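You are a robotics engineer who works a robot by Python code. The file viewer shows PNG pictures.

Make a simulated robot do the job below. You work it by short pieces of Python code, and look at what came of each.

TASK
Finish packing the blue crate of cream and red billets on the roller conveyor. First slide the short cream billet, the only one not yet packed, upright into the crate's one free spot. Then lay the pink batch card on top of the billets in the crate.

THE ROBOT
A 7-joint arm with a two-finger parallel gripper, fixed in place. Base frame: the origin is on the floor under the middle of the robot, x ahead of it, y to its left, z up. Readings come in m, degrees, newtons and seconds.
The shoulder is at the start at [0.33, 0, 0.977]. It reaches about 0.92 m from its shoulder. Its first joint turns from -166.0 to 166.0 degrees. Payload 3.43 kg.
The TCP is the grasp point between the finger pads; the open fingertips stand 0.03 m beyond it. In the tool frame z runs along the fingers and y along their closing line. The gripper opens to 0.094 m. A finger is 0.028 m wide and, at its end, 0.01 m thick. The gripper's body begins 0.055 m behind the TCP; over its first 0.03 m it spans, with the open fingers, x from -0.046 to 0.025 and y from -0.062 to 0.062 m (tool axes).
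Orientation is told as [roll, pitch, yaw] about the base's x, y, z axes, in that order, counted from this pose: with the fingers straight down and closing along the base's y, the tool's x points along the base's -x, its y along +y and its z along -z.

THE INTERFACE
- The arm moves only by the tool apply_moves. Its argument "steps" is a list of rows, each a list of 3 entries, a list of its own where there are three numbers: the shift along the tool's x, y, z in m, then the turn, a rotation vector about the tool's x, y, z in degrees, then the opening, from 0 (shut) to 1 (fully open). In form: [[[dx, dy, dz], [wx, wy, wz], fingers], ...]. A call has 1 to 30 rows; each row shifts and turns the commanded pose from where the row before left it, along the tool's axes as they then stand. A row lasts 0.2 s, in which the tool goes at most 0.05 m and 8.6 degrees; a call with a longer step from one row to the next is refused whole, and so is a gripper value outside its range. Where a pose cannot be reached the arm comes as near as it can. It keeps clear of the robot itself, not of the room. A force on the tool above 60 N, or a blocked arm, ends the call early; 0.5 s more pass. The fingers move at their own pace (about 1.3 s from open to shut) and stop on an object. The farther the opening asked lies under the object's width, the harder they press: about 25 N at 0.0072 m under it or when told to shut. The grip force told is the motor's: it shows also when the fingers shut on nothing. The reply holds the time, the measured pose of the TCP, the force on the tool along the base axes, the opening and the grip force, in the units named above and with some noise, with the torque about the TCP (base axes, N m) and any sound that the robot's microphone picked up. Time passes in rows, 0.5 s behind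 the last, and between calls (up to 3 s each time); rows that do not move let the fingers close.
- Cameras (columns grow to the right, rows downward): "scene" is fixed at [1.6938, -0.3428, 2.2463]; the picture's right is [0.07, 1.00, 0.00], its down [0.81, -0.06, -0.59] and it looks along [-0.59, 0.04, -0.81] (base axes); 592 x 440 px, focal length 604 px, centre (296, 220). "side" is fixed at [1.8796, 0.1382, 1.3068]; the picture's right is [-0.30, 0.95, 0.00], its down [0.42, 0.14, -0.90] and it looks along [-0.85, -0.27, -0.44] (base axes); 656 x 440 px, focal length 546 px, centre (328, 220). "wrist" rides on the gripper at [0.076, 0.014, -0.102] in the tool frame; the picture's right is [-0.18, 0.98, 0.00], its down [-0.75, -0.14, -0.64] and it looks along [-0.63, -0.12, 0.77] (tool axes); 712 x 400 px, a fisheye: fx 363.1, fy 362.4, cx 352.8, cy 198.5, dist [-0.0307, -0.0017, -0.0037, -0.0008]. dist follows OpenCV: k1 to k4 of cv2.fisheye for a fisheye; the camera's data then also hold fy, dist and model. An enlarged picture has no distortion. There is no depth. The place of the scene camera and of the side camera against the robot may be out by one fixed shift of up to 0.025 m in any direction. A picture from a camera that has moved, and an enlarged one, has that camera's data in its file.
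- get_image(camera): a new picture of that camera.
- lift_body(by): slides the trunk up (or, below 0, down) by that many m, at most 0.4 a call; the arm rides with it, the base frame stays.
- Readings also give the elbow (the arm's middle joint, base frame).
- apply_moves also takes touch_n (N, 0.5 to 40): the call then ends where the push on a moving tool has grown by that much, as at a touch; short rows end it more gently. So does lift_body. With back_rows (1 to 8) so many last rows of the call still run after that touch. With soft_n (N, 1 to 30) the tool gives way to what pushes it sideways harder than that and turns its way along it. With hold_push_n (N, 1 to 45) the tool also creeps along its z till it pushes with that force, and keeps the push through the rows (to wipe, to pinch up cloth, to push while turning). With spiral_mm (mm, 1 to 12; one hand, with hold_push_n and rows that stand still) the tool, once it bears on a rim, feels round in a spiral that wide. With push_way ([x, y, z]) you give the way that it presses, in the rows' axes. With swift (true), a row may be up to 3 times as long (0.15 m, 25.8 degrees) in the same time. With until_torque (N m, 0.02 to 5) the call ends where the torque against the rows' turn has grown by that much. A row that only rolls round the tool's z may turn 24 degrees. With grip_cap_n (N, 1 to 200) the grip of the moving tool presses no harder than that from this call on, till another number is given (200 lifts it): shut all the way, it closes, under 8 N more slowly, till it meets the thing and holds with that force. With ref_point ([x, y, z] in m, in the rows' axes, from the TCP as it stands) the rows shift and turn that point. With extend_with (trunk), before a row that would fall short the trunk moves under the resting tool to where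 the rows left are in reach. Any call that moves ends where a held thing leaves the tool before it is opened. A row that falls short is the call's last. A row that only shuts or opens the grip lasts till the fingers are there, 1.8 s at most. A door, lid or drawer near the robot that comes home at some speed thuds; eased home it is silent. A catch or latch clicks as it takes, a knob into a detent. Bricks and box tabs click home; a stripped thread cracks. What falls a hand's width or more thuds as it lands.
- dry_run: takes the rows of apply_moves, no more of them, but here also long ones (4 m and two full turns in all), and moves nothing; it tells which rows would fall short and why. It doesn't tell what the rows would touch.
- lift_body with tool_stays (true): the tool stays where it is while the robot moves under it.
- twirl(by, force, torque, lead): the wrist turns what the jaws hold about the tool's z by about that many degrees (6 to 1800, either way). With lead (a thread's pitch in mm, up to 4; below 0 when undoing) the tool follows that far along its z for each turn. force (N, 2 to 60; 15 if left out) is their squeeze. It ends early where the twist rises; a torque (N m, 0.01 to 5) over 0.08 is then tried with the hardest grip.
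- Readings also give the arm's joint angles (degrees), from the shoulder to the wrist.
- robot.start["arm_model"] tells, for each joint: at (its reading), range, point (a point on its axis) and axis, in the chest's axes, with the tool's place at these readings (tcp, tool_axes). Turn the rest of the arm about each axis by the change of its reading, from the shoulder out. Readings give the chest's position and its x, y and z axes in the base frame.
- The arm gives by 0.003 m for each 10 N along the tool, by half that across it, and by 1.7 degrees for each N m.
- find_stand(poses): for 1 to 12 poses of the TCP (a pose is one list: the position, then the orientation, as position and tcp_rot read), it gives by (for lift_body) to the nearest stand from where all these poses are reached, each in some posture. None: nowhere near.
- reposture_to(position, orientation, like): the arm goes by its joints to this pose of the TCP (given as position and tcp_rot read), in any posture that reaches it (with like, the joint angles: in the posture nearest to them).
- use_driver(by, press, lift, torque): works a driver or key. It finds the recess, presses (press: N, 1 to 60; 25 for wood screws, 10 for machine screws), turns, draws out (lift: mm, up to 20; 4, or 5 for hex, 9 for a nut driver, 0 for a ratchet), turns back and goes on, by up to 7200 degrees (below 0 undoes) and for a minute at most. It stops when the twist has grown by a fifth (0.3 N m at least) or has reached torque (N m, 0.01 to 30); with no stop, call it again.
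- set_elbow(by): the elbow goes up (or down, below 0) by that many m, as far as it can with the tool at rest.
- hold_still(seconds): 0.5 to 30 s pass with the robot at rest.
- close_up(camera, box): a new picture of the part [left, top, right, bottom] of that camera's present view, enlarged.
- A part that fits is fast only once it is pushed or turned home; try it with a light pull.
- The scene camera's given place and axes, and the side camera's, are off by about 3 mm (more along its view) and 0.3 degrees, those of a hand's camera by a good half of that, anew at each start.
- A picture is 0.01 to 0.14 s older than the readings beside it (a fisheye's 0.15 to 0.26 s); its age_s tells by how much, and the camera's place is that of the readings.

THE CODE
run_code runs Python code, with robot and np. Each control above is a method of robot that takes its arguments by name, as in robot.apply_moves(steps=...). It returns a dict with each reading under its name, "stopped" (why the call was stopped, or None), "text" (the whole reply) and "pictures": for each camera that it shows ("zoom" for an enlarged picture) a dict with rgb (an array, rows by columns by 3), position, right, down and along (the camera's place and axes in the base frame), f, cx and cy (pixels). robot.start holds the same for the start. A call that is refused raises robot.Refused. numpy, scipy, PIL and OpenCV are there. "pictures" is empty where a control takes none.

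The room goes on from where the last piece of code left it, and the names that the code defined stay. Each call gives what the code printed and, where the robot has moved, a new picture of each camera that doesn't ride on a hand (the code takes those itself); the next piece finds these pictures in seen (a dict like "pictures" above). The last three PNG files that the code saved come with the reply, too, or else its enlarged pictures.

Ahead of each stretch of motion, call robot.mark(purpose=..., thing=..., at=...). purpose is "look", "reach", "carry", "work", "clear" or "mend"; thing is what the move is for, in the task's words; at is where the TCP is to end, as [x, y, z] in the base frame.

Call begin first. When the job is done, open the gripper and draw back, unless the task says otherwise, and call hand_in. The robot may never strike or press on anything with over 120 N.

Request:
begin()

```text
The code runs in /workdir/runs/start0.
time: 0.0
position: [0.309, -0.3576, 1.0694]
tcp_rot: [0.0, 0.0, -0.1]
contact_force: [-0.9, -0.1, -0.2]
ft_torque: [0.02, 0.02, 0.03]
finger_gap: 0.094
gripper_force: 0.1
joint angles: [30.7, 117.9, 52.7, 119.0, 46.4, 104.0, 15.1]
elbow: [0.5901, -0.1869, 1.1691]
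trunk travel left (down, up): [-0.172, 0.438]
chest position: [0.3305, -0.0004, 0.9766]
chest axes: [[1.0, -0.0004, -0.0001], [0.0004, 1.0, 0.0001], [0.0001, -0.0001, 1.0]]
at 0 s; pictures: scene, side
```

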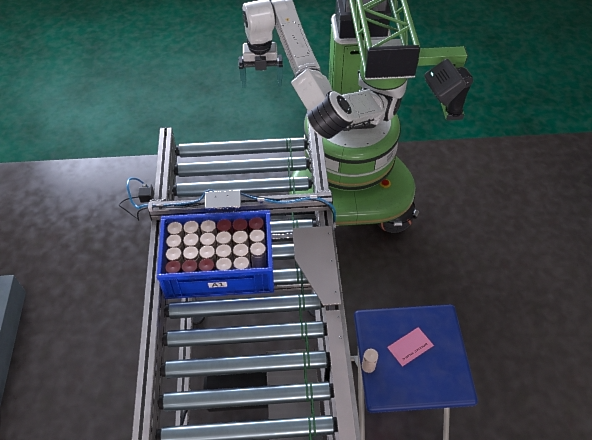

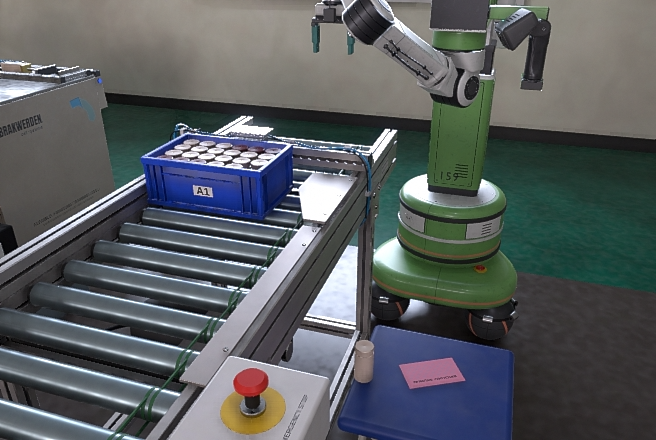

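```python
from PIL import Image
print(robot.start.keys())
print(robot.start['arm_model'])
def save(p,name):
    Image.fromarray(np.asarray(p['rgb']).astype(np.uint8)).save(name)
Z={}
def zoom(cam,box,name):
    r=robot.close_up(camera=cam,box=box)
    p=r['pictures']['zoom']; Z[name]=p
    save(p,name+'.png')
    print(name,p['rgb'].shape,{k:v for k,v in p.items() if k!='rgb'})
    return p
for k,p in robot.start['pictures'].items(): print(k,{a:b for a,b in p.items() if a!='rgb'})
zoom('scene',[150,195,290,305],'sc_crate')
zoom('side',[130,125,310,230],'sd_crate')
zoom('scene',[345,295,485,420],'sc_table')
```

```text
dict_keys(['stopped', 'text', 'time', 'position', 'tcp_rot', 'contact_force', 'ft_torque', 'finger_gap', 'gripper_force', 'joint angles', 'elbow', 'trunk travel left (down, up)', 'chest position', 'chest axes', 'pictures', 'arm_model'])
{'at': [30.69, 117.9, 52.69, 119.02, 46.41, 103.97, 15.13], 'range': [[-164.0, 164.0], [-66.0, 124.0], [-147.0, 147.0], [2.0, 147.0], [-164.0, 164.0], [-115.0, 115.0], [-172.0, 172.0]], 'point': [[-0.0001, 0.0001, 0.1003], [-0.0001, 0.0001, 0.0003], [0.0845, -0.0501, 0.0524], [0.2574, -0.1875, 0.194], [0.1719, -0.2387, 0.2445], [-0.0209, -0.3576, 0.2985], [-0.0209, -0.3576, 0.2285]], 'axis': [[0.0001, -0.0001, -1.0], [-0.5103, -0.86, 0.0], [0.7599, -0.451, 0.4681], [0.0108, -0.7112, -0.7029], [-0.937, -0.2527, 0.2413], [0.2604, -0.9655, 0.0001], [0.0002, 0.0, -1.0]], 'slides': [False, False, False, False, False, False, False], 'tcp': [-0.0209, -0.3576, 0.0935], 'tool_axes': [[-1.0, 0.0007, -0.0002], [0.0007, 1.0, 0.0], [0.0002, 0.0, -1.0]]}
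scene {'position': array([ 1.6938, -0.3428,  2.2463]), 'right': array([0.0684, 0.9977, 0.    ]), 'down': array([ 0.8062, -0.0553, -0.5891]), 'along': array([-0.5877,  0.0403, -0.8081]), 'f': 604.4, 'cx': 296.0, 'cy': 220.0, 'age_s': 0.139}
wrist {'position': array([ 0.2324, -0.343 ,  1.1713]), 'right': array([1.849e-01, 9.828e-01, 1.000e-04]), 'down': array([ 0.7536, -0.1419,  0.6418]), 'along': array([ 0.6308, -0.1186, -0.7668]), 'f': 363.1, 'cx': 352.8, 'cy': 198.5, 'fy': 362.4, 'dist': array([-0.0307, -0.0017, -0.0037, -0.0008]), 'model': 'fisheye', 'age_s': 0.207}
side {'position': array([1.8796, 0.1382, 1.3068]), 'right': array([-0.3048,  0.9524,  0.    ]), 'down': array([ 0.4223,  0.1352, -0.8963]), 'along': array([-0.8536, -0.2732, -0.4434]), 'f': 546.1, 'cx': 328.0, 'cy': 220.0, 'age_s': 0.125}
sc_crate (440, 592, 3) {'position': array([ 1.6938, -0.3428,  2.2463]), 'right': array([0.0684, 0.9977, 0.    ]), 'down': array([ 0.8062, -0.0553, -0.5891]), 'along': array([-0.5877,  0.0403, -0.8081]), 'f': 2417.8, 'cx': 600.0, 'cy': 100.0, 'age_s': 0.139}
sd_crate (440, 656, 3) {'position': array([1.8796, 0.1382, 1.3068]), 'right': array([-0.3048,  0.9524,  0.    ]), 'down': array([ 0.4223,  0.1352, -0.8963]), 'along': array([-0.8536, -0.2732, -0.4434]), 'f': 1990.4, 'cx': 721.6, 'cy': 374.9, 'age_s': 0.125}
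sc_table (440, 592, 3) {'position': array([ 1.6938, -0.3428,  2.2463]), 'right': array([0.0684, 0.9977, 0.    ]), 'down': array([ 0.8062, -0.0553, -0.5891]), 'along': array([-0.5877,  0.0403, -0.8081]), 'f': 2127.6, 'cx': -122.9, 'cy': -264.0, 'age_s': 0.139}
at 0 s; pictures: sc_crate.png, sd_crate.png, sc_table.png
```

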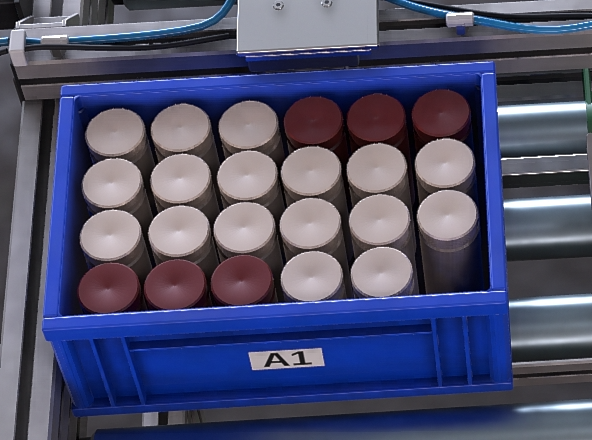

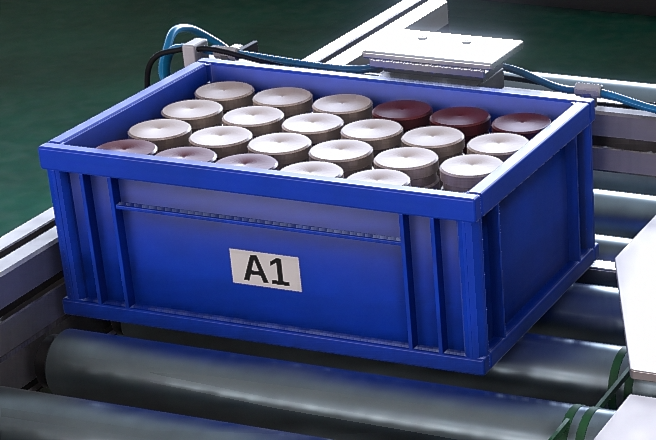

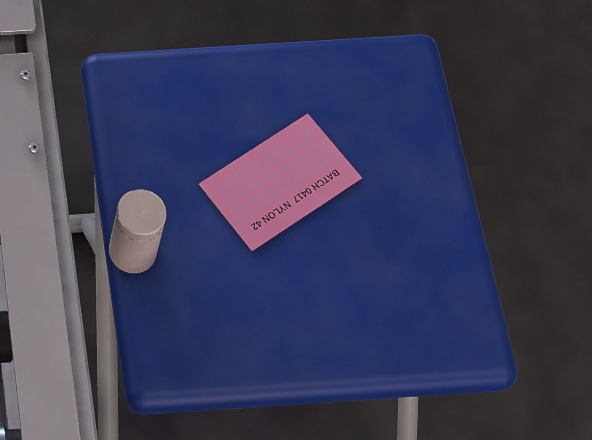

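```python
zoom('side',[330,315,520,440],'sd_table')
zoom('side',[385,340,485,405],'sd_card')
r=robot.get_image(camera='wrist'); save(r['pictures']['wrist'],'w0.png')
```

```text
sd_table (440, 656, 3) {'position': array([1.8796, 0.1382, 1.3068]), 'right': array([-0.3048,  0.9524,  0.    ]), 'down': array([ 0.4223,  0.1352, -0.8963]), 'along': array([-0.8536, -0.2732, -0.4434]), 'f': 1885.6, 'cx': -6.9, 'cy': -319.6, 'age_s': 0.125}
sd_card (440, 656, 3) {'position': array([1.8796, 0.1382, 1.3068]), 'right': array([-0.3048,  0.9524,  0.    ]), 'down': array([ 0.4223,  0.1352, -0.8963]), 'along': array([-0.8536, -0.2732, -0.4434]), 'f': 3582.7, 'cx': -373.9, 'cy': -780.4, 'age_s': 0.125}
at 0 s; pictures: sd_table.png, sd_card.png, w0.png
```

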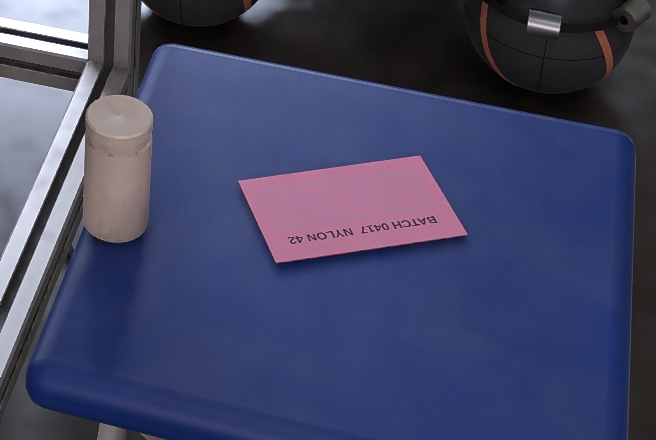

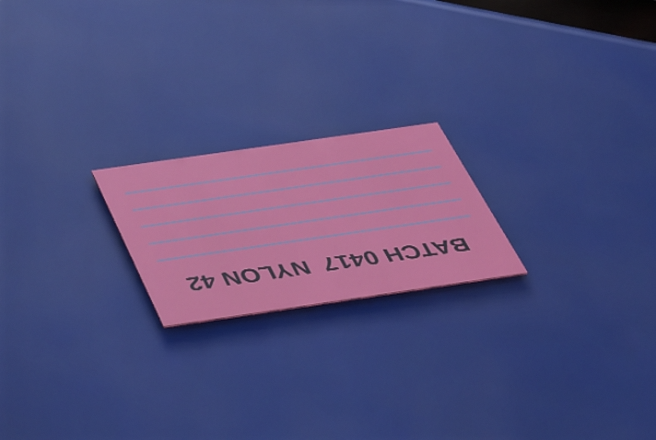

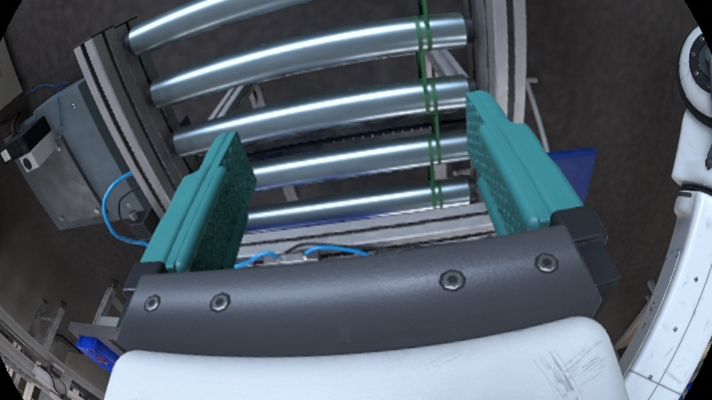

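```python
import cv2
def ray(p,u,v):
    if p.get('model')=='fisheye':
        K=np.array([[p['f'],0,p['cx']],[0,p['fy'],p['cy']],[0,0,1]])
        x,y=cv2.fisheye.undistortPoints(np.array([[[u,v]]],float),K,np.array(p['dist'],float))[0,0]
    else:
        x=(u-p['cx'])/p['f']; y=(v-p['cy'])/p.get('fy',p['f'])
    d=x*np.array(p['right'])+y*np.array(p['down'])+np.array(p['along'])
    return np.array(p['position'],float), d/np.linalg.norm(d)
def tri(*obs):
    A=np.zeros((3,3));b=np.zeros(3);R=[]
    for p,u,v in obs:
        o,d=ray(p,u,v);M=np.eye(3)-np.outer(d,d);A+=M;b+=M@o;R.append((o,M))
    X=np.linalg.solve(A,b)
    return X,[float(np.linalg.norm(M@(X-o))) for o,M in R]
def onz(p,u,v,z):
    o,d=ray(p,u,v);return o+d*(z-o[2])/d[2]
def proj(p,X):
    X=np.atleast_2d(X)-np.array(p['position'])
    c=np.stack([X@np.array(p['right']),X@np.array(p['down']),X@np.array(p['along'])],1)
    if p.get('model')=='fisheye':
        r=np.hypot(c[:,0],c[:,1]);th=np.arctan2(r,c[:,2]);k=p['dist']
        td=th*(1+k[0]*th**2+k[1]*th**4+k[2]*th**6+k[3]*th**8)
        return np.stack([p['cx']+p['f']*td*c[:,0]/r,p['cy']+p['fy']*td*c[:,1]/r],1)
    return np.stack([p['cx']+p['f']*c[:,0]/c[:,2],p['cy']+p.get('fy',p['f'])*c[:,1]/c[:,2]],1)
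np.set_printoptions(precision=4,suppress=True)
a=Z['sc_table'];b=Z['sd_table']
for n,(p,q) in dict(c1=((199,184),(238,181)),c2=((308,114),(421,155)),c3=((362,178),(468,235)),c4=((251,251),(276,263)),btop=((142,211),(119,116)),tFL=((86,57),(160,44)),tFR=((436,36),(636,133)),tNL=((130,408),(25,385))).items():
    print(n,*tri((a,*p),(b,*q)))
a=Z['sc_crate'];b=Z['sd_crate']
for n,(p,q) in dict(FL=((61,86),(202,60)),FR=((494,62),(596,99)),NR=((509,303),(478,199)),NL=((43,319),(39,146)),b00=((115,131),(224,90)),b05=((441,112),(522,122)),b15=((445,162),(498,143)),b25=((447,214),(471,165)),b24=((379,218),(406,157)),b20=((110,234),(160,128)),botNR=((512,388),(485,374)),botNL=((75,415),(64,312))).items():
    print(n,*tri((a,*p),(b,*q)))
zoom('scene',[352,340,392,380],'sc_billet')
zoom('side',[335,333,395,390],'sd_billet')
zoom('scene',[380,320,445,372],'sc_card')
```

```text
c1 [ 0.9165 -0.001   0.4674] [0.001016268620469565, 0.0010162686204696434]
c2 [0.855  0.1098 0.4676] [0.0005764572004945383, 0.00057645720049447]
c3 [0.9199 0.1466 0.4657] [0.0008726426403428135, 0.0008726426403429618]
c4 [0.9815 0.0354 0.4659] [0.0006554656910835487, 0.0006554656910834715]
btop [ 0.9732 -0.0689  0.5483] [0.00124821708585087, 0.001248217085850909]
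tFL [ 0.7792 -0.0849  0.4591] [0.0011414949498058146, 0.0011414949498058408]
tFR [0.781  0.2464 0.4621] [0.0005554143004707938, 0.0005554143004706085]
tNL [ 1.1076 -0.0883  0.4506] [0.001104382211230878, 0.0011043822112309259]
FL [ 0.6521 -0.6546  0.8666] [0.0001593268572490998, 0.0001593268572492756]
FR [ 0.6519 -0.3466  0.8676] [0.0007678633614635628, 0.0007678633614637064]
NR [ 0.8539 -0.3453  0.8688] [0.0007227863705288214, 0.0007227863705288477]
NL [ 0.8466 -0.6558  0.8673] [0.0023899847593649346, 0.0023899847593651115]
b00 [ 0.6885 -0.616   0.8589] [0.00015910572089584138, 0.00015910572089578612]
b05 [ 0.6874 -0.3866  0.8587] [1.4438569426759247e-05, 1.4438569426777015e-05]
b15 [ 0.7307 -0.3853  0.8585] [0.0002519942292496463, 0.0002519942292495888]
b25 [ 0.7741 -0.3853  0.8584] [0.00030565709185687603, 0.00030565709185657]
b24 [ 0.7741 -0.4317  0.8586] [4.1616085038148814e-05, 4.1616085038290296e-05]
b20 [ 0.7748 -0.6148  0.8591] [0.0002229689766127992, 0.00022296897661276216]
botNR [ 0.8521 -0.3474  0.7501] [0.00015661712145021244, 0.0001566171214503984]
botNL [ 0.8541 -0.6533  0.7517] [0.0007803332721149394, 0.0007803332721150425]
sc_billet (440, 592, 3) {'position': array([ 1.6938, -0.3428,  2.2463]), 'right': array([0.0684, 0.9977, 0.    ]), 'down': array([ 0.8062, -0.0553, -0.5891]), 'along': array([-0.5877,  0.0403, -0.8081]), 'f': 6648.9, 'cx': -540.0, 'cy': -1320.0, 'age_s': 0.139}
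sd_billet (440, 656, 3) {'position': array([1.8796, 0.1382, 1.3068]), 'right': array([-0.3048,  0.9524,  0.    ]), 'down': array([ 0.4223,  0.1352, -0.8963]), 'along': array([-0.8536, -0.2732, -0.4434]), 'f': 4215.8, 'cx': 42.4, 'cy': -872.3, 'age_s': 0.125}
sc_card (440, 592, 3) {'position': array([ 1.6938, -0.3428,  2.2463]), 'right': array([0.0684, 0.9977, 0.    ]), 'down': array([ 0.8062, -0.0553, -0.5891]), 'along': array([-0.5877,  0.0403, -0.8081]), 'f': 5114.5, 'cx': -689.8, 'cy': -846.2, 'age_s': 0.139}
at 0 s; pictures: sc_billet.png, sd_billet.png, sc_card.png
```

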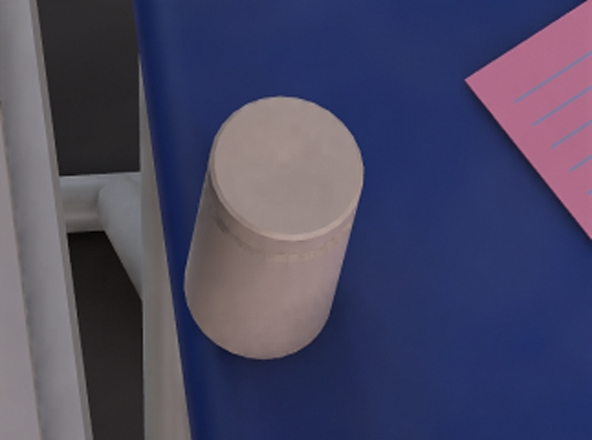

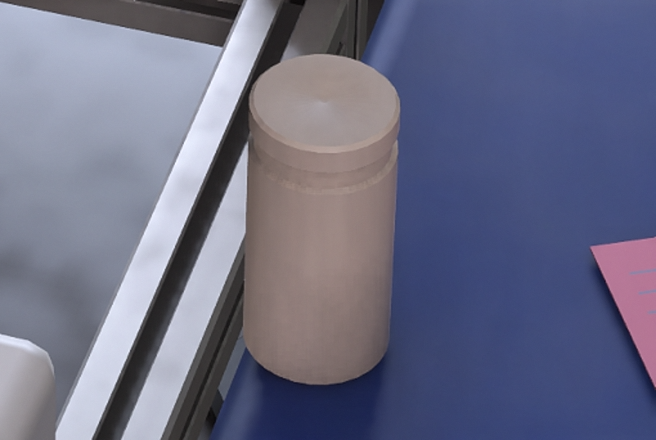

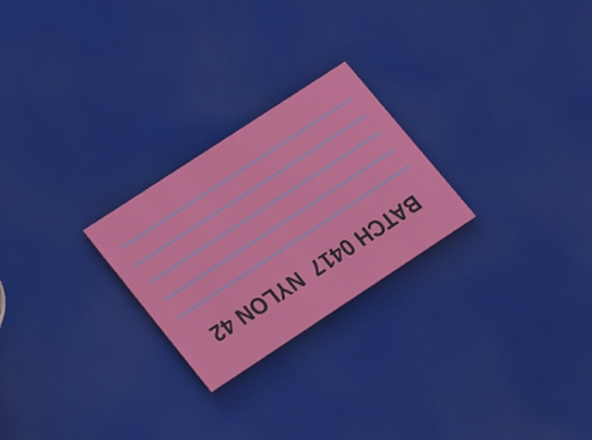

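```python
a=Z['sc_billet'];b=Z['sd_billet']
T,e=tri((a,287,165),(b,325,100));print(T,e)
for p,w in ((a,153),(b,151)): print('dia',w/p['f']*((T-p['position'])@p['along']))
th=np.linspace(0,2*np.pi,200)
for z in (0.45,0.455,0.46,0.465):
    C=np.stack([T[0]+0.0208*np.cos(th),T[1]+0.0208*np.sin(th),0*th+z],1)
    print(z,proj(a,C)[:,1].max(),proj(b,C)[:,1].max())
print(proj(a,T),proj(b,T))
a=Z['sc_card'];b=Z['sd_card']
CC=[]
for p,q in (((83,231),(91,170)),((345,62),(438,122)),((476,215),(527,273)),((212,391),(163,326))):
    X,e=tri((a,*p),(b,*q));CC.append(X);print(X,e)
CC=np.array(CC)
zoom('scene',[225,35,300,95],'sc_grip')
zoom('side',[295,0,385,65],'sd_grip')
```

```text
[ 0.9733 -0.0689  0.5488] [0.0008824366644047834, 0.0008824366644048073]
dia 0.041563954989218
dia 0.04177415804654677
0.45 379.6408247960528 424.3043628753883
0.455 372.83949064840476 410.83482917351193
0.46 366.00869801988733 397.31498152703944
0.465 359.1482551057379 383.7445374952424
[[284.5031 167.1445]] [[327.9366  98.9012]]
[ 0.9166 -0.0013  0.4677] [0.000853309601778336, 0.0008533096017783985]
[0.8545 0.1095 0.4669] [0.000682307049719573, 0.0006823070497196524]
[0.9196 0.1465 0.4657] [0.0012263611278491723, 0.0012263611278492098]
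[0.9821 0.0357 0.467 ] [0.0012422405761182724, 0.0012422405761182758]
sc_grip (440, 592, 3) {'position': array([ 1.6938, -0.3428,  2.2463]), 'right': array([0.0684, 0.9977, 0.    ]), 'down': array([ 0.8062, -0.0553, -0.5891]), 'along': array([-0.5877,  0.0403, -0.8081]), 'f': 4432.6, 'cx': 541.7, 'cy': 1356.7, 'age_s': 0.139}
sd_grip (440, 656, 3) {'position': array([1.8796, 0.1382, 1.3068]), 'right': array([-0.3048,  0.9524,  0.    ]), 'down': array([ 0.4223,  0.1352, -0.8963]), 'along': array([-0.8536, -0.2732, -0.4434]), 'f': 3696.9, 'cx': 246.8, 'cy': 1489.2, 'age_s': 0.125}
at 0 s; pictures: sc_grip.png, sd_grip.png
```

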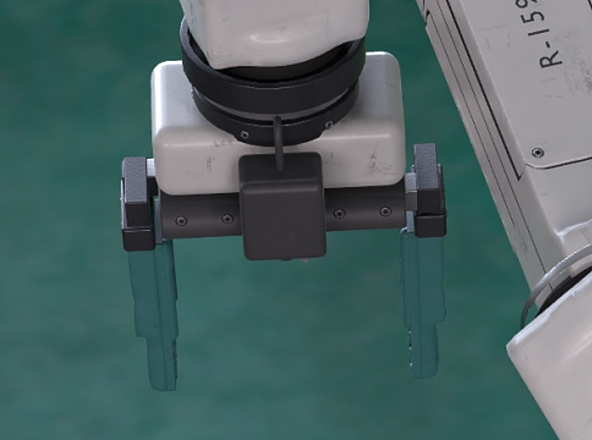

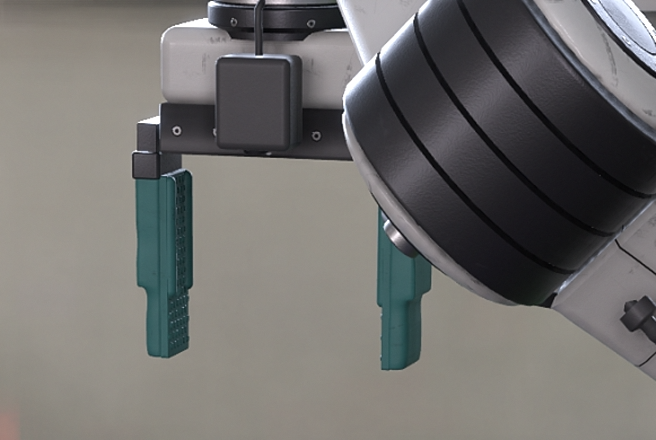

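```python
a=Z['sc_grip'];b=Z['sd_grip']
L,e=tri((a,176,390),(b,167,358));print(L,e)
Rr,e=tri((a,413,378),(b,381,369));print(Rr,e)
print((L+Rr)/2)
for s in (-1,1):
  for dx in (0.014,-0.014):
    X=np.array([0.309+dx,-0.3576+s*0.047,1.0394]);print(X,proj(a,X),proj(b,X))
print(tri((a,181,220),(b,177,131)),tri((a,340,213),(b,316,135)))
print(onz(b,188,349,L[2]),onz(b,167,358,L[2]))
# conveyor side rail
zoom('scene',[280,215,400,440],'sc_rail')
zoom('side',[170,150,400,440],'sd_rail')
for poses in ([[0.973,-0.069,0.55,0,0,0]],[[0.973,-0.069,0.55,0,0,90]],[[0.817,-0.385,0.87,0,0,0]],[[0.918,0.07,0.495,0,0,-60]],[[0.973,-0.069,0.55,0,0,0],[0.817,-0.385,0.87,0,0,0],[0.817,-0.385,1.0,0,0,0],[0.918,0.07,0.495,0,0,-60]]):
    print(robot.find_stand(poses=poses)['text'])
```

```text
[ 0.3252 -0.3958  1.0373] [0.00038166083062032244, 0.0003816608306203476]
[ 0.3246 -0.3003  1.0374] [0.0005617726971108369, 0.000561772697111054]
[ 0.3249 -0.348   1.0374]
[ 0.323  -0.4046  1.0394] [[154.325 382.816]] [[148.303  351.4075]]
[ 0.295  -0.4046  1.0394] [[153.1467 335.9973]] [[169.2388 341.207 ]]
[ 0.323  -0.3106  1.0394] [[388.4011 371.9574]] [[357.5135 362.7228]]
[ 0.295  -0.3106  1.0394] [[385.0838 325.3367]] [[375.6493 352.1882]]
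(array([ 0.3349, -0.3875,  1.1307]), [0.0007624439772752645, 0.0007624439772753197]) (array([ 0.3358, -0.3266,  1.1313]), [0.000652884553444003, 0.0006528845534440407])
[ 0.2995 -0.3945  1.0373] [ 0.3243 -0.3957  1.0373]
sc_rail (440, 592, 3) {'position': array([ 1.6938, -0.3428,  2.2463]), 'right': array([0.0684, 0.9977, 0.    ]), 'down': array([ 0.8062, -0.0553, -0.5891]), 'along': array([-0.5877,  0.0403, -0.8081]), 'f': 1182.0, 'cx': 210.0, 'cy': 9.8, 'age_s': 0.139}
sd_rail (440, 656, 3) {'position': array([1.8796, 0.1382, 1.3068]), 'right': array([-0.3048,  0.9524,  0.    ]), 'down': array([ 0.4223,  0.1352, -0.8963]), 'along': array([-0.8536, -0.2732, -0.4434]), 'f': 828.6, 'cx': 393.2, 'cy': 106.2, 'age_s': 0.125}
by: -0.1
by: -0.1
by: 0.1
by: -0.1
by: None
at 0 s; pictures: scene, side, sc_rail.png, sd_rail.png
```

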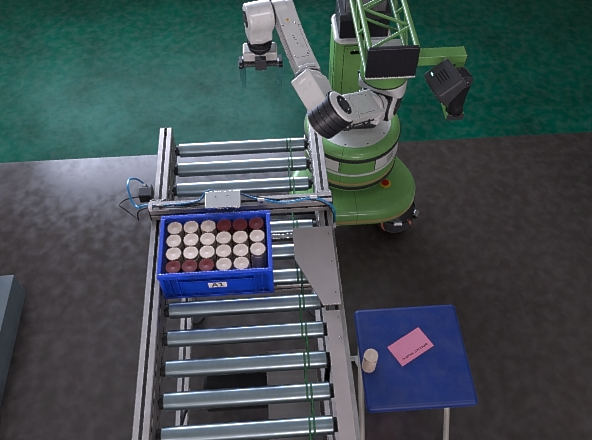

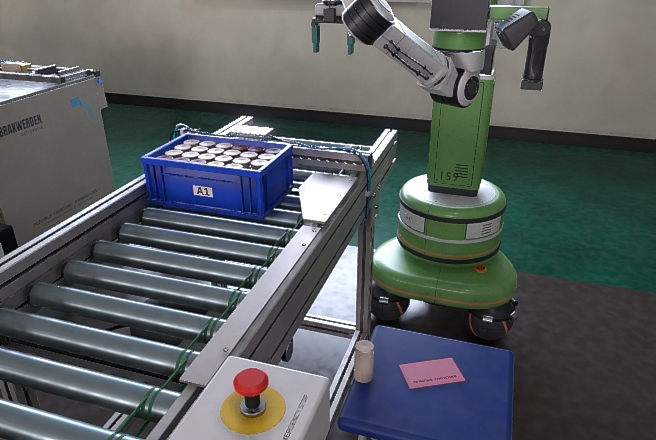

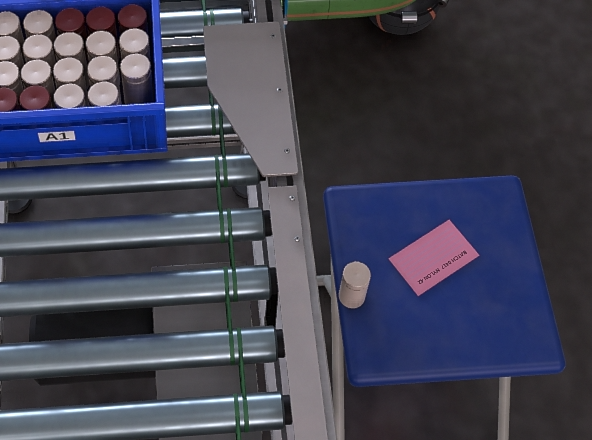

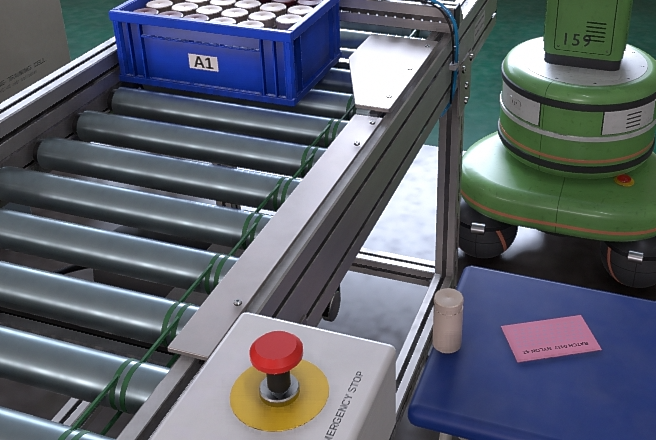

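```python
a=Z['sc_rail'];b=Z['sd_rail']
for n,(p,q) in dict(pl1=((282,24),(437,40)),pl2=((298,174),(387,109)),s1=((291,198),(372,123)),s2=((297,240),(357,143)),pl3=((205,26),(369,35))).items():
    print(n,*tri((a,*p),(b,*q)))
for uv in ((305,200),(314,300),(331,430)):
    print([onz(a,*uv,z) for z in (0.78,0.74,0.68)])
zoom('scene',[232,232,282,282],'sc_slot')
zoom('side',[225,140,300,195],'sd_slot')
zoom('side',[320,0,560,130],'sd_arm')
```

```text
pl1 [ 0.6891 -0.1682  0.8177] [0.0015517322501086529, 0.0015517322501087457]
pl2 [ 0.9359 -0.1715  0.8117] [0.0011286386911446213, 0.0011286386911445495]
s1 [ 0.9666 -0.1832  0.8035] [0.00014210569353858378, 0.00014210569353864536]
s2 [ 1.0294 -0.1818  0.8065] [0.0004219984952380047, 0.0004219984952381047]
pl3 [ 0.6811 -0.2836  0.8102] [0.0035340015350492898, 0.003534001535049319]
[array([ 0.959 , -0.1616,  0.78  ]), array([ 0.9389, -0.1566,  0.74  ]), array([ 0.9089, -0.1492,  0.68  ])]
[array([ 1.1032, -0.1666,  0.78  ]), array([ 1.0871, -0.1618,  0.74  ]), array([ 1.0629, -0.1545,  0.68  ])]
[array([ 1.27  , -0.1659,  0.78  ]), array([ 1.2584, -0.1611,  0.74  ]), array([ 1.2411, -0.1538,  0.68  ])]
sc_slot (440, 592, 3) {'position': array([ 1.6938, -0.3428,  2.2463]), 'right': array([0.0684, 0.9977, 0.    ]), 'down': array([ 0.8062, -0.0553, -0.5891]), 'along': array([-0.5877,  0.0403, -0.8081]), 'f': 5319.1, 'cx': 639.2, 'cy': -105.6, 'age_s': 0.139}
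sd_slot (440, 656, 3) {'position': array([1.8796, 0.1382, 1.3068]), 'right': array([-0.3048,  0.9524,  0.    ]), 'down': array([ 0.4223,  0.1352, -0.8963]), 'along': array([-0.8536, -0.2732, -0.4434]), 'f': 4369.1, 'cx': 852.0, 'cy': 640.0, 'age_s': 0.125}
sd_arm (440, 656, 3) {'position': array([1.8796, 0.1382, 1.3068]), 'right': array([-0.3048,  0.9524,  0.    ]), 'down': array([ 0.4223,  0.1352, -0.8963]), 'along': array([-0.8536, -0.2732, -0.4434]), 'f': 1492.8, 'cx': 21.9, 'cy': 601.3, 'age_s': 0.125}
at 0 s; pictures: sc_slot.png, sd_slot.png, sd_arm.png
```

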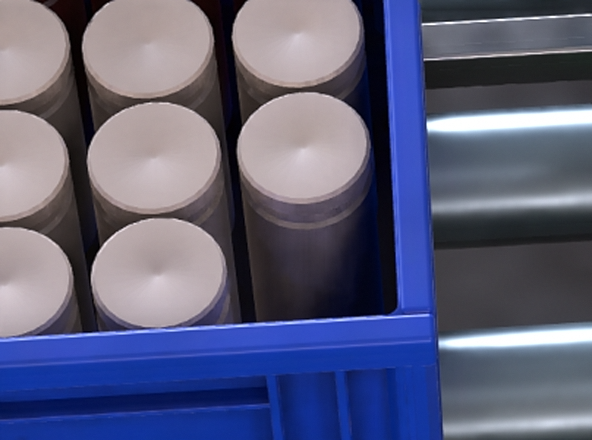

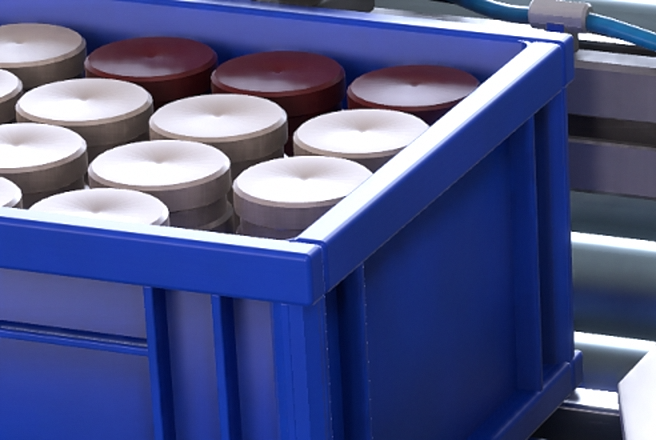

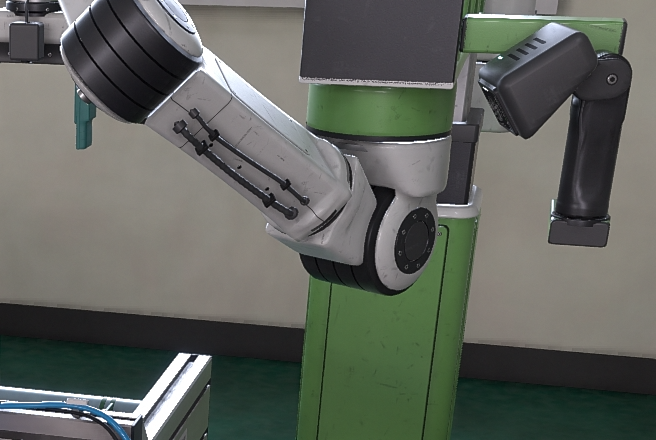

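```python
from scipy.spatial.transform import Rotation as Rot, Slerp
from scipy.optimize import least_squares
R0=np.diag([-1.,1,-1])
def Rm(rpy): return Rot.from_euler('xyz',rpy,degrees=True).as_matrix()@R0
AM=robot.start['arm_model']
def fk(q,chest):
    R=np.eye(3);t=np.zeros(3);pts=[];axs=[]
    for i in range(7):
        p=np.array(AM['point'][i]);a=np.array(AM['axis'][i]);a=a/np.linalg.norm(a)
        pts.append(R@p+t+chest);axs.append(R@a)
        Ri=Rot.from_rotvec(a*np.radians(q[i]-AM['at'][i])).as_matrix()
        t=R@(p-Ri@p)+t;R=R@Ri
    return R@np.array(AM['tcp'])+t+chest,R@np.array(AM['tool_axes']).T,np.array(pts),np.array(axs)
lo,hi=np.array(AM['range']).T
def ik(p,R,chest,q0,w=2e-5):
    def f(q):
        P,Q,_,_=fk(q,chest)
        return np.r_[P-p,0.3*Rot.from_matrix(Q@R.T).as_rotvec(),w*(q-q0)]
    s=least_squares(f,np.clip(q0,lo+.01,hi-.01),bounds=(lo,hi));return s.x,np.linalg.norm(s.fun[:6])
def rows_from(P,Rs,G):
    rows=[]
    for i in range(1,len(P)):
        d=Rs[i-1].T@(P[i]-P[i-1]);w=Rot.from_matrix(Rs[i-1].T@Rs[i]).as_rotvec(degrees=True)
        rows.append([[float(x) for x in d],[float(x) for x in w],float(G[i])])
    return rows
def bez(ctrl,n,ease=True):
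    from math import comb
    ctrl=np.array(ctrl,float);k=len(ctrl)-1;t=np.linspace(0,1,600)
    C=sum(comb(k,i)*((1-t)**(k-i)*t**i)[:,None]*ctrl[i] for i in range(k+1))
    s=np.r_[0,np.cumsum(np.linalg.norm(np.diff(C,axis=0),axis=1))]
    v=np.ones(n)
    if ease:
        m=min(3,n//3)
        for i in range(m): v[i]=v[-1-i]=(i+1)/(m+1)
    u=np.r_[0,np.cumsum(v)]/v.sum()
    return np.stack([np.interp(u*s[-1],s,C[:,j]) for j in range(3)],1),u
def plan(p0,r0,ctrl,r1,n,g0,g1=None,ease=True):
    P,u=bez([p0]+list(ctrl),n,ease)
    Rs=Slerp([0,1],Rot.from_matrix([Rm(r0),Rm(r1)]))(np.clip(u,0,1)).as_matrix()
    g1=g0 if g1 is None else g1
    return rows_from(P,Rs,g0+(g1-g0)*np.clip(u,0,1)),P,Rs
st=robot.start
rows,P,Rs=plan(st['position'],st['tcp_rot'],[[0.6,-0.30,1.06],[0.95,-0.02,1.0],[0.965,-0.06,0.80]],[0,0,-90],24,1.0)
print(P)
r=robot.dry_run(steps=rows);print(r['text'],r.keys())
q=np.array(st['joint angles']);ch=np.array(st['chest position'])
for p,R in zip(P,Rs):
    q,e=ik(p,R,ch,q);print(q.round(0),round(e,4),fk(q,ch)[2][3])
```

```text
[[ 0.309  -0.3576  1.0694]
 [ 0.3186 -0.3556  1.0691]
 [ 0.3378 -0.3512  1.0683]
 [ 0.3663 -0.3437  1.0669]
 [ 0.4039 -0.3322  1.0645]
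 [ 0.4409 -0.3191  1.0616]
 [ 0.4774 -0.3049  1.0581]
 [ 0.5134 -0.2896  1.0539]
 [ 0.549  -0.2734  1.0491]
 [ 0.5841 -0.2565  1.0435]
 [ 0.6187 -0.239   1.0372]
 [ 0.653  -0.2209  1.03  ]
 [ 0.6868 -0.2025  1.0218]
 [ 0.7201 -0.1838  1.0125]
 [ 0.753  -0.165   1.002 ]
 [ 0.7854 -0.1462  0.9898]
 [ 0.8171 -0.1275  0.9758]
 [ 0.848  -0.1094  0.9595]
 [ 0.8778 -0.0923  0.9403]
 [ 0.9057 -0.0769  0.9174]
 [ 0.9307 -0.0645  0.8897]
 [ 0.9505 -0.0571  0.8566]
 [ 0.9603 -0.0563  0.8288]
 [ 0.964  -0.0583  0.8096]
 [ 0.965  -0.06    0.8   ]]
would fall short: row 18, 19, 20, 21, 22, 23, 24 (row 18: joint 6, 7 at its end (1 is at the shoulder); short by 0.037 m and 4.0 degrees; another posture of the arm reaches the last pose; with extend_with the robot looks for a place from which the rows are in reach) dict_keys(['stopped', 'text', 'would fall short', 'pictures'])
[ 31. 118.  53. 119.  46. 104.  15.] 0.0 [ 0.5879 -0.1881  1.1704]
[ 30. 117.  52. 120.  46. 105.  17.] 0.0 [ 0.5944 -0.1837  1.1658]
[ 27. 115.  50. 120.  47. 106.  20.] 0.0 [ 0.607  -0.1747  1.1561]
[ 24. 112.  48. 122.  47. 109.  25.] 0.0 [ 0.6244 -0.1606  1.1408]
[ 20. 108.  46. 123.  47. 113.  32.] 0.0 [ 0.645  -0.1407  1.1194]
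[ 15. 106.  44. 124.  48. 115.  40.] 0.0 [ 0.6619 -0.1135  1.1046]
[  8. 105.  44. 124.  48. 115.  51.] 0.0 [ 0.6738 -0.0754  1.1013]
[  2. 105.  45. 124.  49. 115.  62.] 0.0 [ 0.6812 -0.038   1.0976]
[ -4. 104.  46. 124.  50. 115.  73.] 0.0 [ 0.6846 -0.0026  1.0934]
[ -9. 104.  48. 123.  52. 115.  85.] 0.0 [0.6848 0.0298 1.0888]
[-14. 103.  49. 122.  55. 115.  96.] 0.0 [0.6828 0.0585 1.0836]
[-18. 102.  52. 120.  58. 115. 107.] 0.0 [0.6795 0.0831 1.0777]
[-22. 101.  54. 118.  61. 115. 119.] 0.0 [0.6759 0.1035 1.0712]
[-24. 100.  56. 115.  64. 115. 130.] 0.0 [0.6725 0.1198 1.0637]
[-26.  99.  58. 112.  68. 115. 140.] 0.0 [0.67   0.1322 1.0551]
[-28.  98.  60. 108.  72. 115. 151.] 0.0 [0.6687 0.1409 1.0452]
[-29.  96.  62. 104.  76. 115. 162.] 0.0 [0.6687 0.1459 1.0336]
[-29.  94.  64. 100.  81. 115. 172.] 0.0007 [0.67   0.1475 1.0198]
[-29.  91.  64. 102.  85. 115. 172.] 0.0389 [0.67   0.1519 0.9989]
[-30.  88.  65. 103.  88. 115. 172.] 0.0762 [0.6698 0.1541 0.9801]
[-32.  91.  74. 105.  90. 107. 172.] 0.111 [0.6631 0.1672 0.9929]
[-35. 107.  98. 109.  90.  77. 172.] 0.1364 [0.6437 0.1728 1.0814]
[-27. 124. 126. 113.  92.  45. 172.] 0.1429 [0.6285 0.1198 1.1659]
[-24. 124. 133. 112.  95.  39. 172.] 0.1429 [0.6349 0.1074 1.1632]
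[-23. 124. 136. 112.  97.  35. 172.] 0.142 [0.6383 0.0997 1.1618]
at 0 s; pictures: scene, side
```

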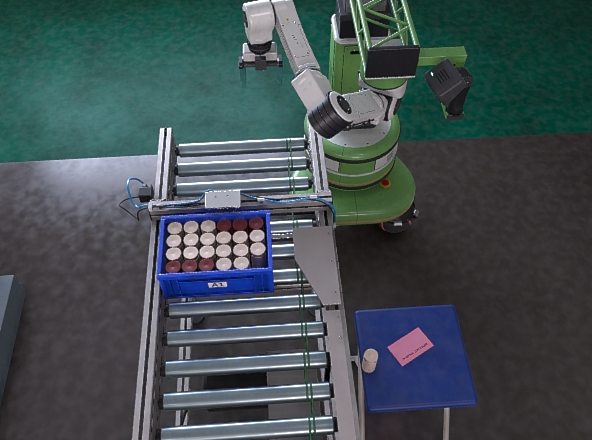

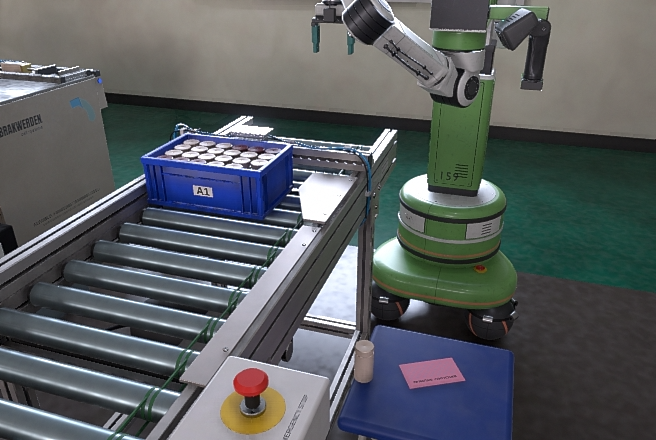

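```python
def plan(p0,r0,ctrl,r1,n,g0,g1=None,ease=True):
    P,u=bez([p0]+list(ctrl),n,ease)
    r0=np.array(r0,float);r1=np.array(r1,float)
    Rs=np.array([Rm(r0+(r1-r0)*x) for x in u])
    g1=g0 if g1 is None else g1
    return rows_from(P,Rs,np.clip(g0+(g1-g0)*u,0,1)),P,Rs
q0=np.array(st['joint angles'])
pt=np.array([0.965,-0.05,0.86])
for seed in ([-10,115,130,55,40,80,-100],[0,120,145,50,25,80,-95],[-15,100,90,55,90,90,-110],[5,70,0,55,-160,-100,90],[5,120,145,50,-150,-80,90],[0,120,145,50,150,80,-95]):
    q,e=ik(pt,Rm([0,0,-90]),ch,np.array(seed,float));print(q.round(0),round(e,4),fk(q,ch)[2][3])
rows,P,Rs=plan(st['position'],st['tcp_rot'],[[0.6,-0.30,1.05],[0.93,-0.04,0.98],pt],[0,0,270],30,1.0)
r=robot.dry_run(steps=rows);print(r['text'])
q=q0
for p,R in zip(P,Rs):
    q,e=ik(p,R,ch,q);print(p,q.round(0),round(e,4),fk(q,ch)[2][3])
```

```text
[ -12.  124.  136.   70.   38.   68. -122.] 0.0 [0.6511 0.0442 1.1618]
[ -12.  124.  136.   70.   38.   68. -122.] 0.0 [0.6511 0.0441 1.1618]
[ -27.  100.   89.   76.   81.   93. -139.] 0.0 [0.6734 0.1315 1.0402]
[ -23.   90.   71.   49.  -77. -105.   65.] 0.0 [0.6862 0.1104 0.9902]
[ -15.  120.  147.   55. -150.  -72.   77.] 0.0 [0.6608 0.0675 1.1359]
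[ -26.  108.  101.   75.   70.   84. -137.] 0.0 [0.6667 0.1202 1.0837]
every row is in reach
[ 0.309  -0.3576  1.0694] [ 31. 118.  53. 119.  46. 104.  15.] 0.0 [ 0.5879 -0.1881  1.1704]
[ 0.3161 -0.3562  1.0689] [ 29. 118.  53. 120.  46. 104.  14.] 0.0 [ 0.5922 -0.1816  1.1709]
[ 0.3301 -0.3531  1.0679] [ 27. 118.  52. 120.  46. 103.  11.] 0.0 [ 0.6002 -0.1682  1.172 ]
[ 0.3511 -0.348   1.0663] [ 22. 118.  52. 121.  45. 103.   7.] 0.0 [ 0.611  -0.1476  1.1733]
[ 0.3789 -0.3403  1.0638] [ 17. 119.  52. 122.  45. 102.   1.] 0.0 [ 0.6231 -0.1195  1.1747]
[ 0.4063 -0.3318  1.0611] [ 11. 119.  52. 123.  45. 101.  -4.] 0.0 [ 0.6325 -0.0911  1.1757]
[ 0.4335 -0.3225  1.0582] [  6. 119.  52. 124.  44. 101.  -9.] 0.0 [ 0.6391 -0.0629  1.1763]
[ 0.4604 -0.3125  1.055 ] [  1. 119.  52. 124.  45. 100. -14.] 0.0 [ 0.6432 -0.0352  1.1768]
[ 0.4871 -0.3019  1.0515] [ -4. 119.  53. 124.  45.  99. -19.] 0.0 [ 0.6448 -0.0086  1.1771]
[ 0.5135 -0.2908  1.0478] [ -9. 119.  54. 124.  45.  99. -24.] 0.0 [0.6443 0.0166 1.1774]
[ 0.5396 -0.2792  1.0438] [-13. 119.  55. 124.  46.  98. -29.] 0.0 [0.6419 0.0399 1.1778]
[ 0.5655 -0.2672  1.0395] [-17. 120.  57. 124.  47.  97. -33.] 0.0 [0.638  0.0611 1.1784]
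[ 0.5912 -0.2547  1.0349] [-21. 120.  59. 123.  48.  96. -38.] 0.0 [0.6332 0.0799 1.1792]
[ 0.6166 -0.2419  1.03  ] [-24. 120.  61. 122.  49.  95. -43.] 0.0 [0.6277 0.0962 1.1801]
[ 0.6419 -0.2288  1.0249] [-27. 121.  63. 120.  50.  94. -48.] 0.0 [0.6221 0.11   1.1812]
[ 0.6669 -0.2155  1.0193] [-29. 121.  66. 119.  51.  93. -53.] 0.0 [0.6169 0.1212 1.1823]
[ 0.6916 -0.2019  1.0134] [-31. 122.  69. 117.  52.  92. -58.] 0.0 [0.6123 0.13   1.1833]
[ 0.7162 -0.1881  1.0071] [-33. 122.  72. 115.  54.  91. -63.] 0.0 [0.6087 0.1365 1.1839]
[ 0.7406 -0.1741  1.0003] [-34. 122.  75. 113.  55.  90. -68.] 0.0 [0.6064 0.141  1.184 ]
[ 0.7647 -0.16    0.9929] [-34. 123.  78. 110.  56.  89. -73.] 0.0 [0.6055 0.1437 1.1833]
[ 0.7886 -0.1458  0.985 ] [-35. 123.  82. 107.  56.  88. -79.] 0.0 [0.6061 0.1448 1.1816]
[ 0.8123 -0.1317  0.9764] [-34. 122.  85. 104.  57.  87. -85.] 0.0 [0.6084 0.1446 1.1788]
[ 0.8356 -0.1176  0.967 ] [-34. 122.  88. 100.  58.  86. -91.] 0.0 [0.6121 0.1431 1.1747]
[ 0.8587 -0.1037  0.9565] [-33. 121.  92.  96.  59.  85. -97.] 0.0 [0.6172 0.1405 1.169 ]
[ 0.8813 -0.0901  0.9448] [ -32.  120.   95.   92.   60.   85. -103.] 0.0 [0.6237 0.1368 1.1618]
[ 0.9034 -0.0771  0.9314] [ -30.  119.   98.   88.   60.   84. -109.] 0.0 [0.6314 0.1321 1.1527]
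[ 0.9245 -0.0653  0.9158] [ -29.  117.  101.   83.   61.   83. -115.] 0.0 [0.64   0.1262 1.1417]
[ 0.944  -0.0555  0.8968] [ -27.  116.  104.   79.   62.   82. -122.] 0.0 [0.6493 0.1192 1.1286]
[ 0.9564 -0.0508  0.8797] [ -25.  114.  106.   76.   63.   81. -128.] 0.0 [0.6563 0.1135 1.1177]
[ 0.9627 -0.0497  0.8668] [ -24.  113.  108.   75.   63.   80. -132.] 0.0 [0.6607 0.1097 1.1105]
[ 0.965 -0.05   0.86 ] [ -24.  112.  108.   74.   63.   80. -134.] 0.0 [0.6626 0.1079 1.107 ]
at 0 s; pictures: scene, side
```

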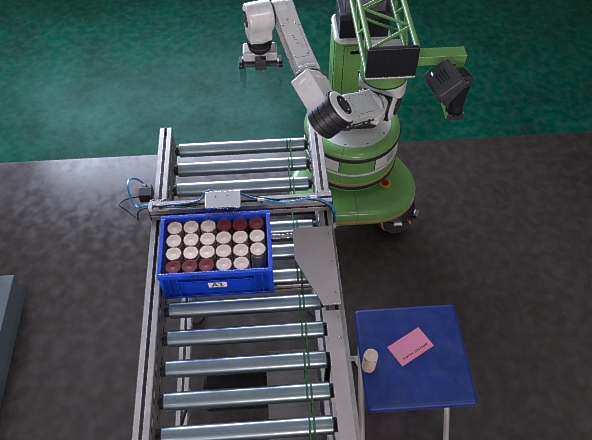

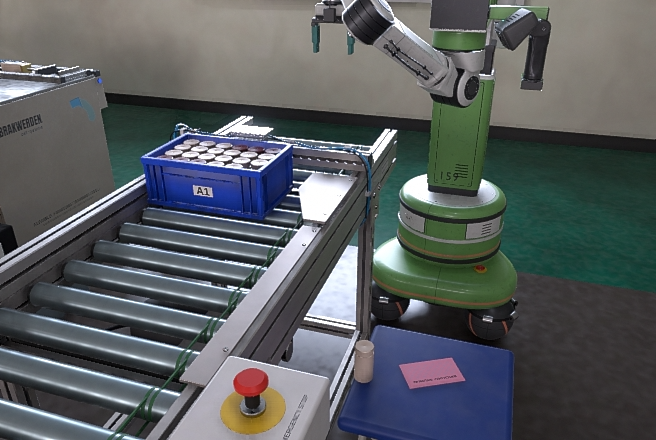

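```python
W=[(st['position'],0),([0.6,-0.25,1.03],110),([0.95,-0.04,0.89],225),([0.97,-0.078,0.66],270),([0.97,-0.078,0.565],270),([0.95,-0.07,0.92],270),([0.9,-0.16,1.0],270),([0.815,-0.395,1.0],270),([0.815,-0.395,0.90],270),([0.815,-0.39,0.95],270),([0.9,0.0,0.9],290),([0.915,0.063,0.495],300),([0.9,0.0,0.9],290),([0.75,-0.5,0.95],270),([0.75,-0.5,0.89],270)]
P=np.array([w[0] for w in W],float);Rs=np.array([Rm([0,0,w[1]]) for w in W])
print(robot.dry_run(steps=rows_from(P,Rs,np.ones(len(P))))['text'])
q=q0
for i in range(1,len(W)):
    for t in np.linspace(0,1,9)[1:]:
        q,e=ik(P[i-1]+(P[i]-P[i-1])*t,Rm([0,0,W[i-1][1]+(W[i][1]-W[i-1][1])*t]),ch,q)
    print(i,P[i],q.round(0),round(e,4),fk(q,ch)[2][3])
```

```text
would fall short: row 13, 14 (row 13: the arm would meet the robot's body; short by 0.336 m and 13.0 degrees; another posture of the arm reaches the last pose; with extend_with the robot looks for a place from which the rows are in reach)
1 [ 0.6  -0.25  1.03] [-22. 120.  60. 123.  49.  95. -41.] 0.0 [0.6307 0.0869 1.1799]
2 [ 0.95 -0.04  0.89] [-29. 110.  98.  79.  68.  86. -93.] 0.0 [0.6544 0.1357 1.1015]
3 [ 0.97  -0.078  0.66 ] [ -19.   93.  114.   71.   79.   68. -139.] 0.0 [0.6922 0.0895 0.9805]
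4 [ 0.97  -0.078  0.565] [ -15.   83.  118.   62.   83.   63. -136.] 0.0 [0.6927 0.0641 0.9166]
5 [ 0.95 -0.07  0.92] [ -24.  115.  100.   75.   64.   87. -138.] 0.0 [0.6554 0.1071 1.1248]
6 [ 0.9  -0.16  1.  ] [ -18.  122.   96.   77.   57.   92. -147.] 0.0 [0.6417 0.0637 1.1718]
7 [ 0.815 -0.395  1.   ] [  12.  120.  100.   65.   59.   95. -165.] 0.0 [ 0.6393 -0.1036  1.1583]
8 [ 0.815 -0.395  0.9  ] [   9.  115.  104.   76.   63.   84. -170.] 0.0 [ 0.6619 -0.0879  1.1234]
9 [ 0.815 -0.39   0.95 ] [   9.  118.  101.   72.   60.   89. -168.] 0.0 [ 0.652  -0.0878  1.144 ]
10 [0.9 0.  0.9] [ -39.  120.  102.   92.   60.   78. -157.] 0.0 [0.6082 0.1745 1.1539]
11 [0.915 0.063 0.495] [ -31.   82.  128.   73.   86.   51. -163.] 0.0 [0.6567 0.1646 0.9039]
12 [0.9 0.  0.9] [ -39.  119.  102.   92.   60.   79. -158.] 0.0 [0.6085 0.1755 1.1524]
13 [ 0.75 -0.5   0.95] [  29.  120.  114.   59.   53.   87. -170.] 0.0 [ 0.6023 -0.1906  1.1469]
14 [ 0.75 -0.5   0.89] [  28.  118.  119.   65.   52.   79. -172.] 0.0 [ 0.6112 -0.1888  1.1339]
at 0 s; pictures: scene, side
```

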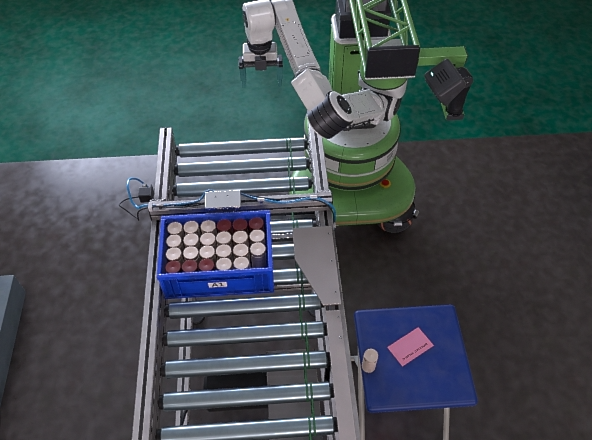

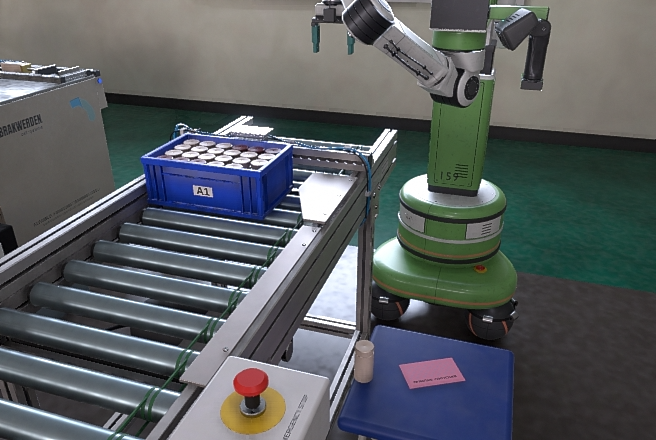

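```python
def check(W,q,ch):
    P=np.array([w[0] for w in W],float);Rs=np.array([Rm([0,0,w[1]]) for w in W])
    print(robot.dry_run(steps=rows_from(P,Rs,np.ones(len(P))))['text'])
    for i in range(1,len(W)):
        for t in np.linspace(0,1,9)[1:]:
            q,e=ik(P[i-1]+(P[i]-P[i-1])*t,Rm([0,0,W[i-1][1]+(W[i][1]-W[i-1][1])*t]),ch,q)
        print(i,P[i],q.round(0),round(e,4),fk(q,ch)[2][3])
W=[(st['position'],0),([0.6,-0.25,1.03],80),([0.95,-0.04,0.89],170),([0.97,-0.078,0.66],180),([0.97,-0.078,0.565],180),([0.95,-0.07,0.92],180),([0.9,-0.16,1.0],150),([0.815,-0.395,1.0],90),([0.815,-0.395,0.90],90),([0.815,-0.39,0.95],90),([0.9,0.0,0.9],115),([0.915,0.063,0.495],120),([0.9,0.0,0.9],115),([0.75,-0.5,0.95],90),([0.75,-0.5,0.89],90)]
check(W,q0,ch)
```

```text
every row is in reach
1 [ 0.6  -0.25  1.03] [-18. 112.  55. 123.  52. 104. -17.] 0.0 [0.6598 0.0727 1.1355]
2 [ 0.95 -0.04  0.89] [-30. 101.  85.  79.  81.  97. -41.] 0.0 [0.6651 0.1477 1.0481]
3 [ 0.97  -0.078  0.66 ] [-22.  82.  98.  72.  95.  80. -50.] 0.0 [0.684 0.105 0.923]
4 [ 0.97  -0.078  0.565] [-18.  75. 101.  62.  99.  73. -46.] 0.0 [0.6796 0.0769 0.8715]
5 [ 0.95 -0.07  0.92] [-26. 103.  83.  76.  79.  99. -52.] 0.0 [0.6713 0.1229 1.0641]
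6 [ 0.9  -0.16  1.  ] [-19. 109.  77.  78.  74. 106. -34.] 0.0 [0.6724 0.0774 1.1035]
7 [ 0.815 -0.395  1.   ] [ 11. 107.  77.  67.  78. 108.   9.] 0.0 [ 0.6686 -0.1032  1.0955]
8 [ 0.815 -0.395  0.9  ] [  7.  99.  81.  77.  83. 100.   4.] 0.0 [ 0.6886 -0.0809  1.0418]
9 [ 0.815 -0.39   0.95 ] [  8. 103.  79.  74.  80. 104.   6.] 0.0 [ 0.6819 -0.0844  1.0687]
10 [0.9 0.  0.9] [-40.  97.  77.  94.  82. 103.   9.] 0.0 [0.6358 0.2073 1.0285]
11 [0.915 0.063 0.495] [-39.  66. 103.  72. 110.  71.  21.] 0.0 [0.6139 0.1815 0.8169]
12 [0.9 0.  0.9] [-40.  97.  77.  94.  82. 102.   9.] 0.0 [0.6354 0.2074 1.0304]
13 [ 0.75 -0.5   0.95] [ 25. 104.  82.  62.  81. 104.   1.] 0.0 [ 0.6405 -0.1842  1.0718]
14 [ 0.75 -0.5   0.89] [22. 99. 84. 68. 84. 99. -1.] 0.0 [ 0.6544 -0.1737  1.0401]
at 0 s; pictures: scene, side
```

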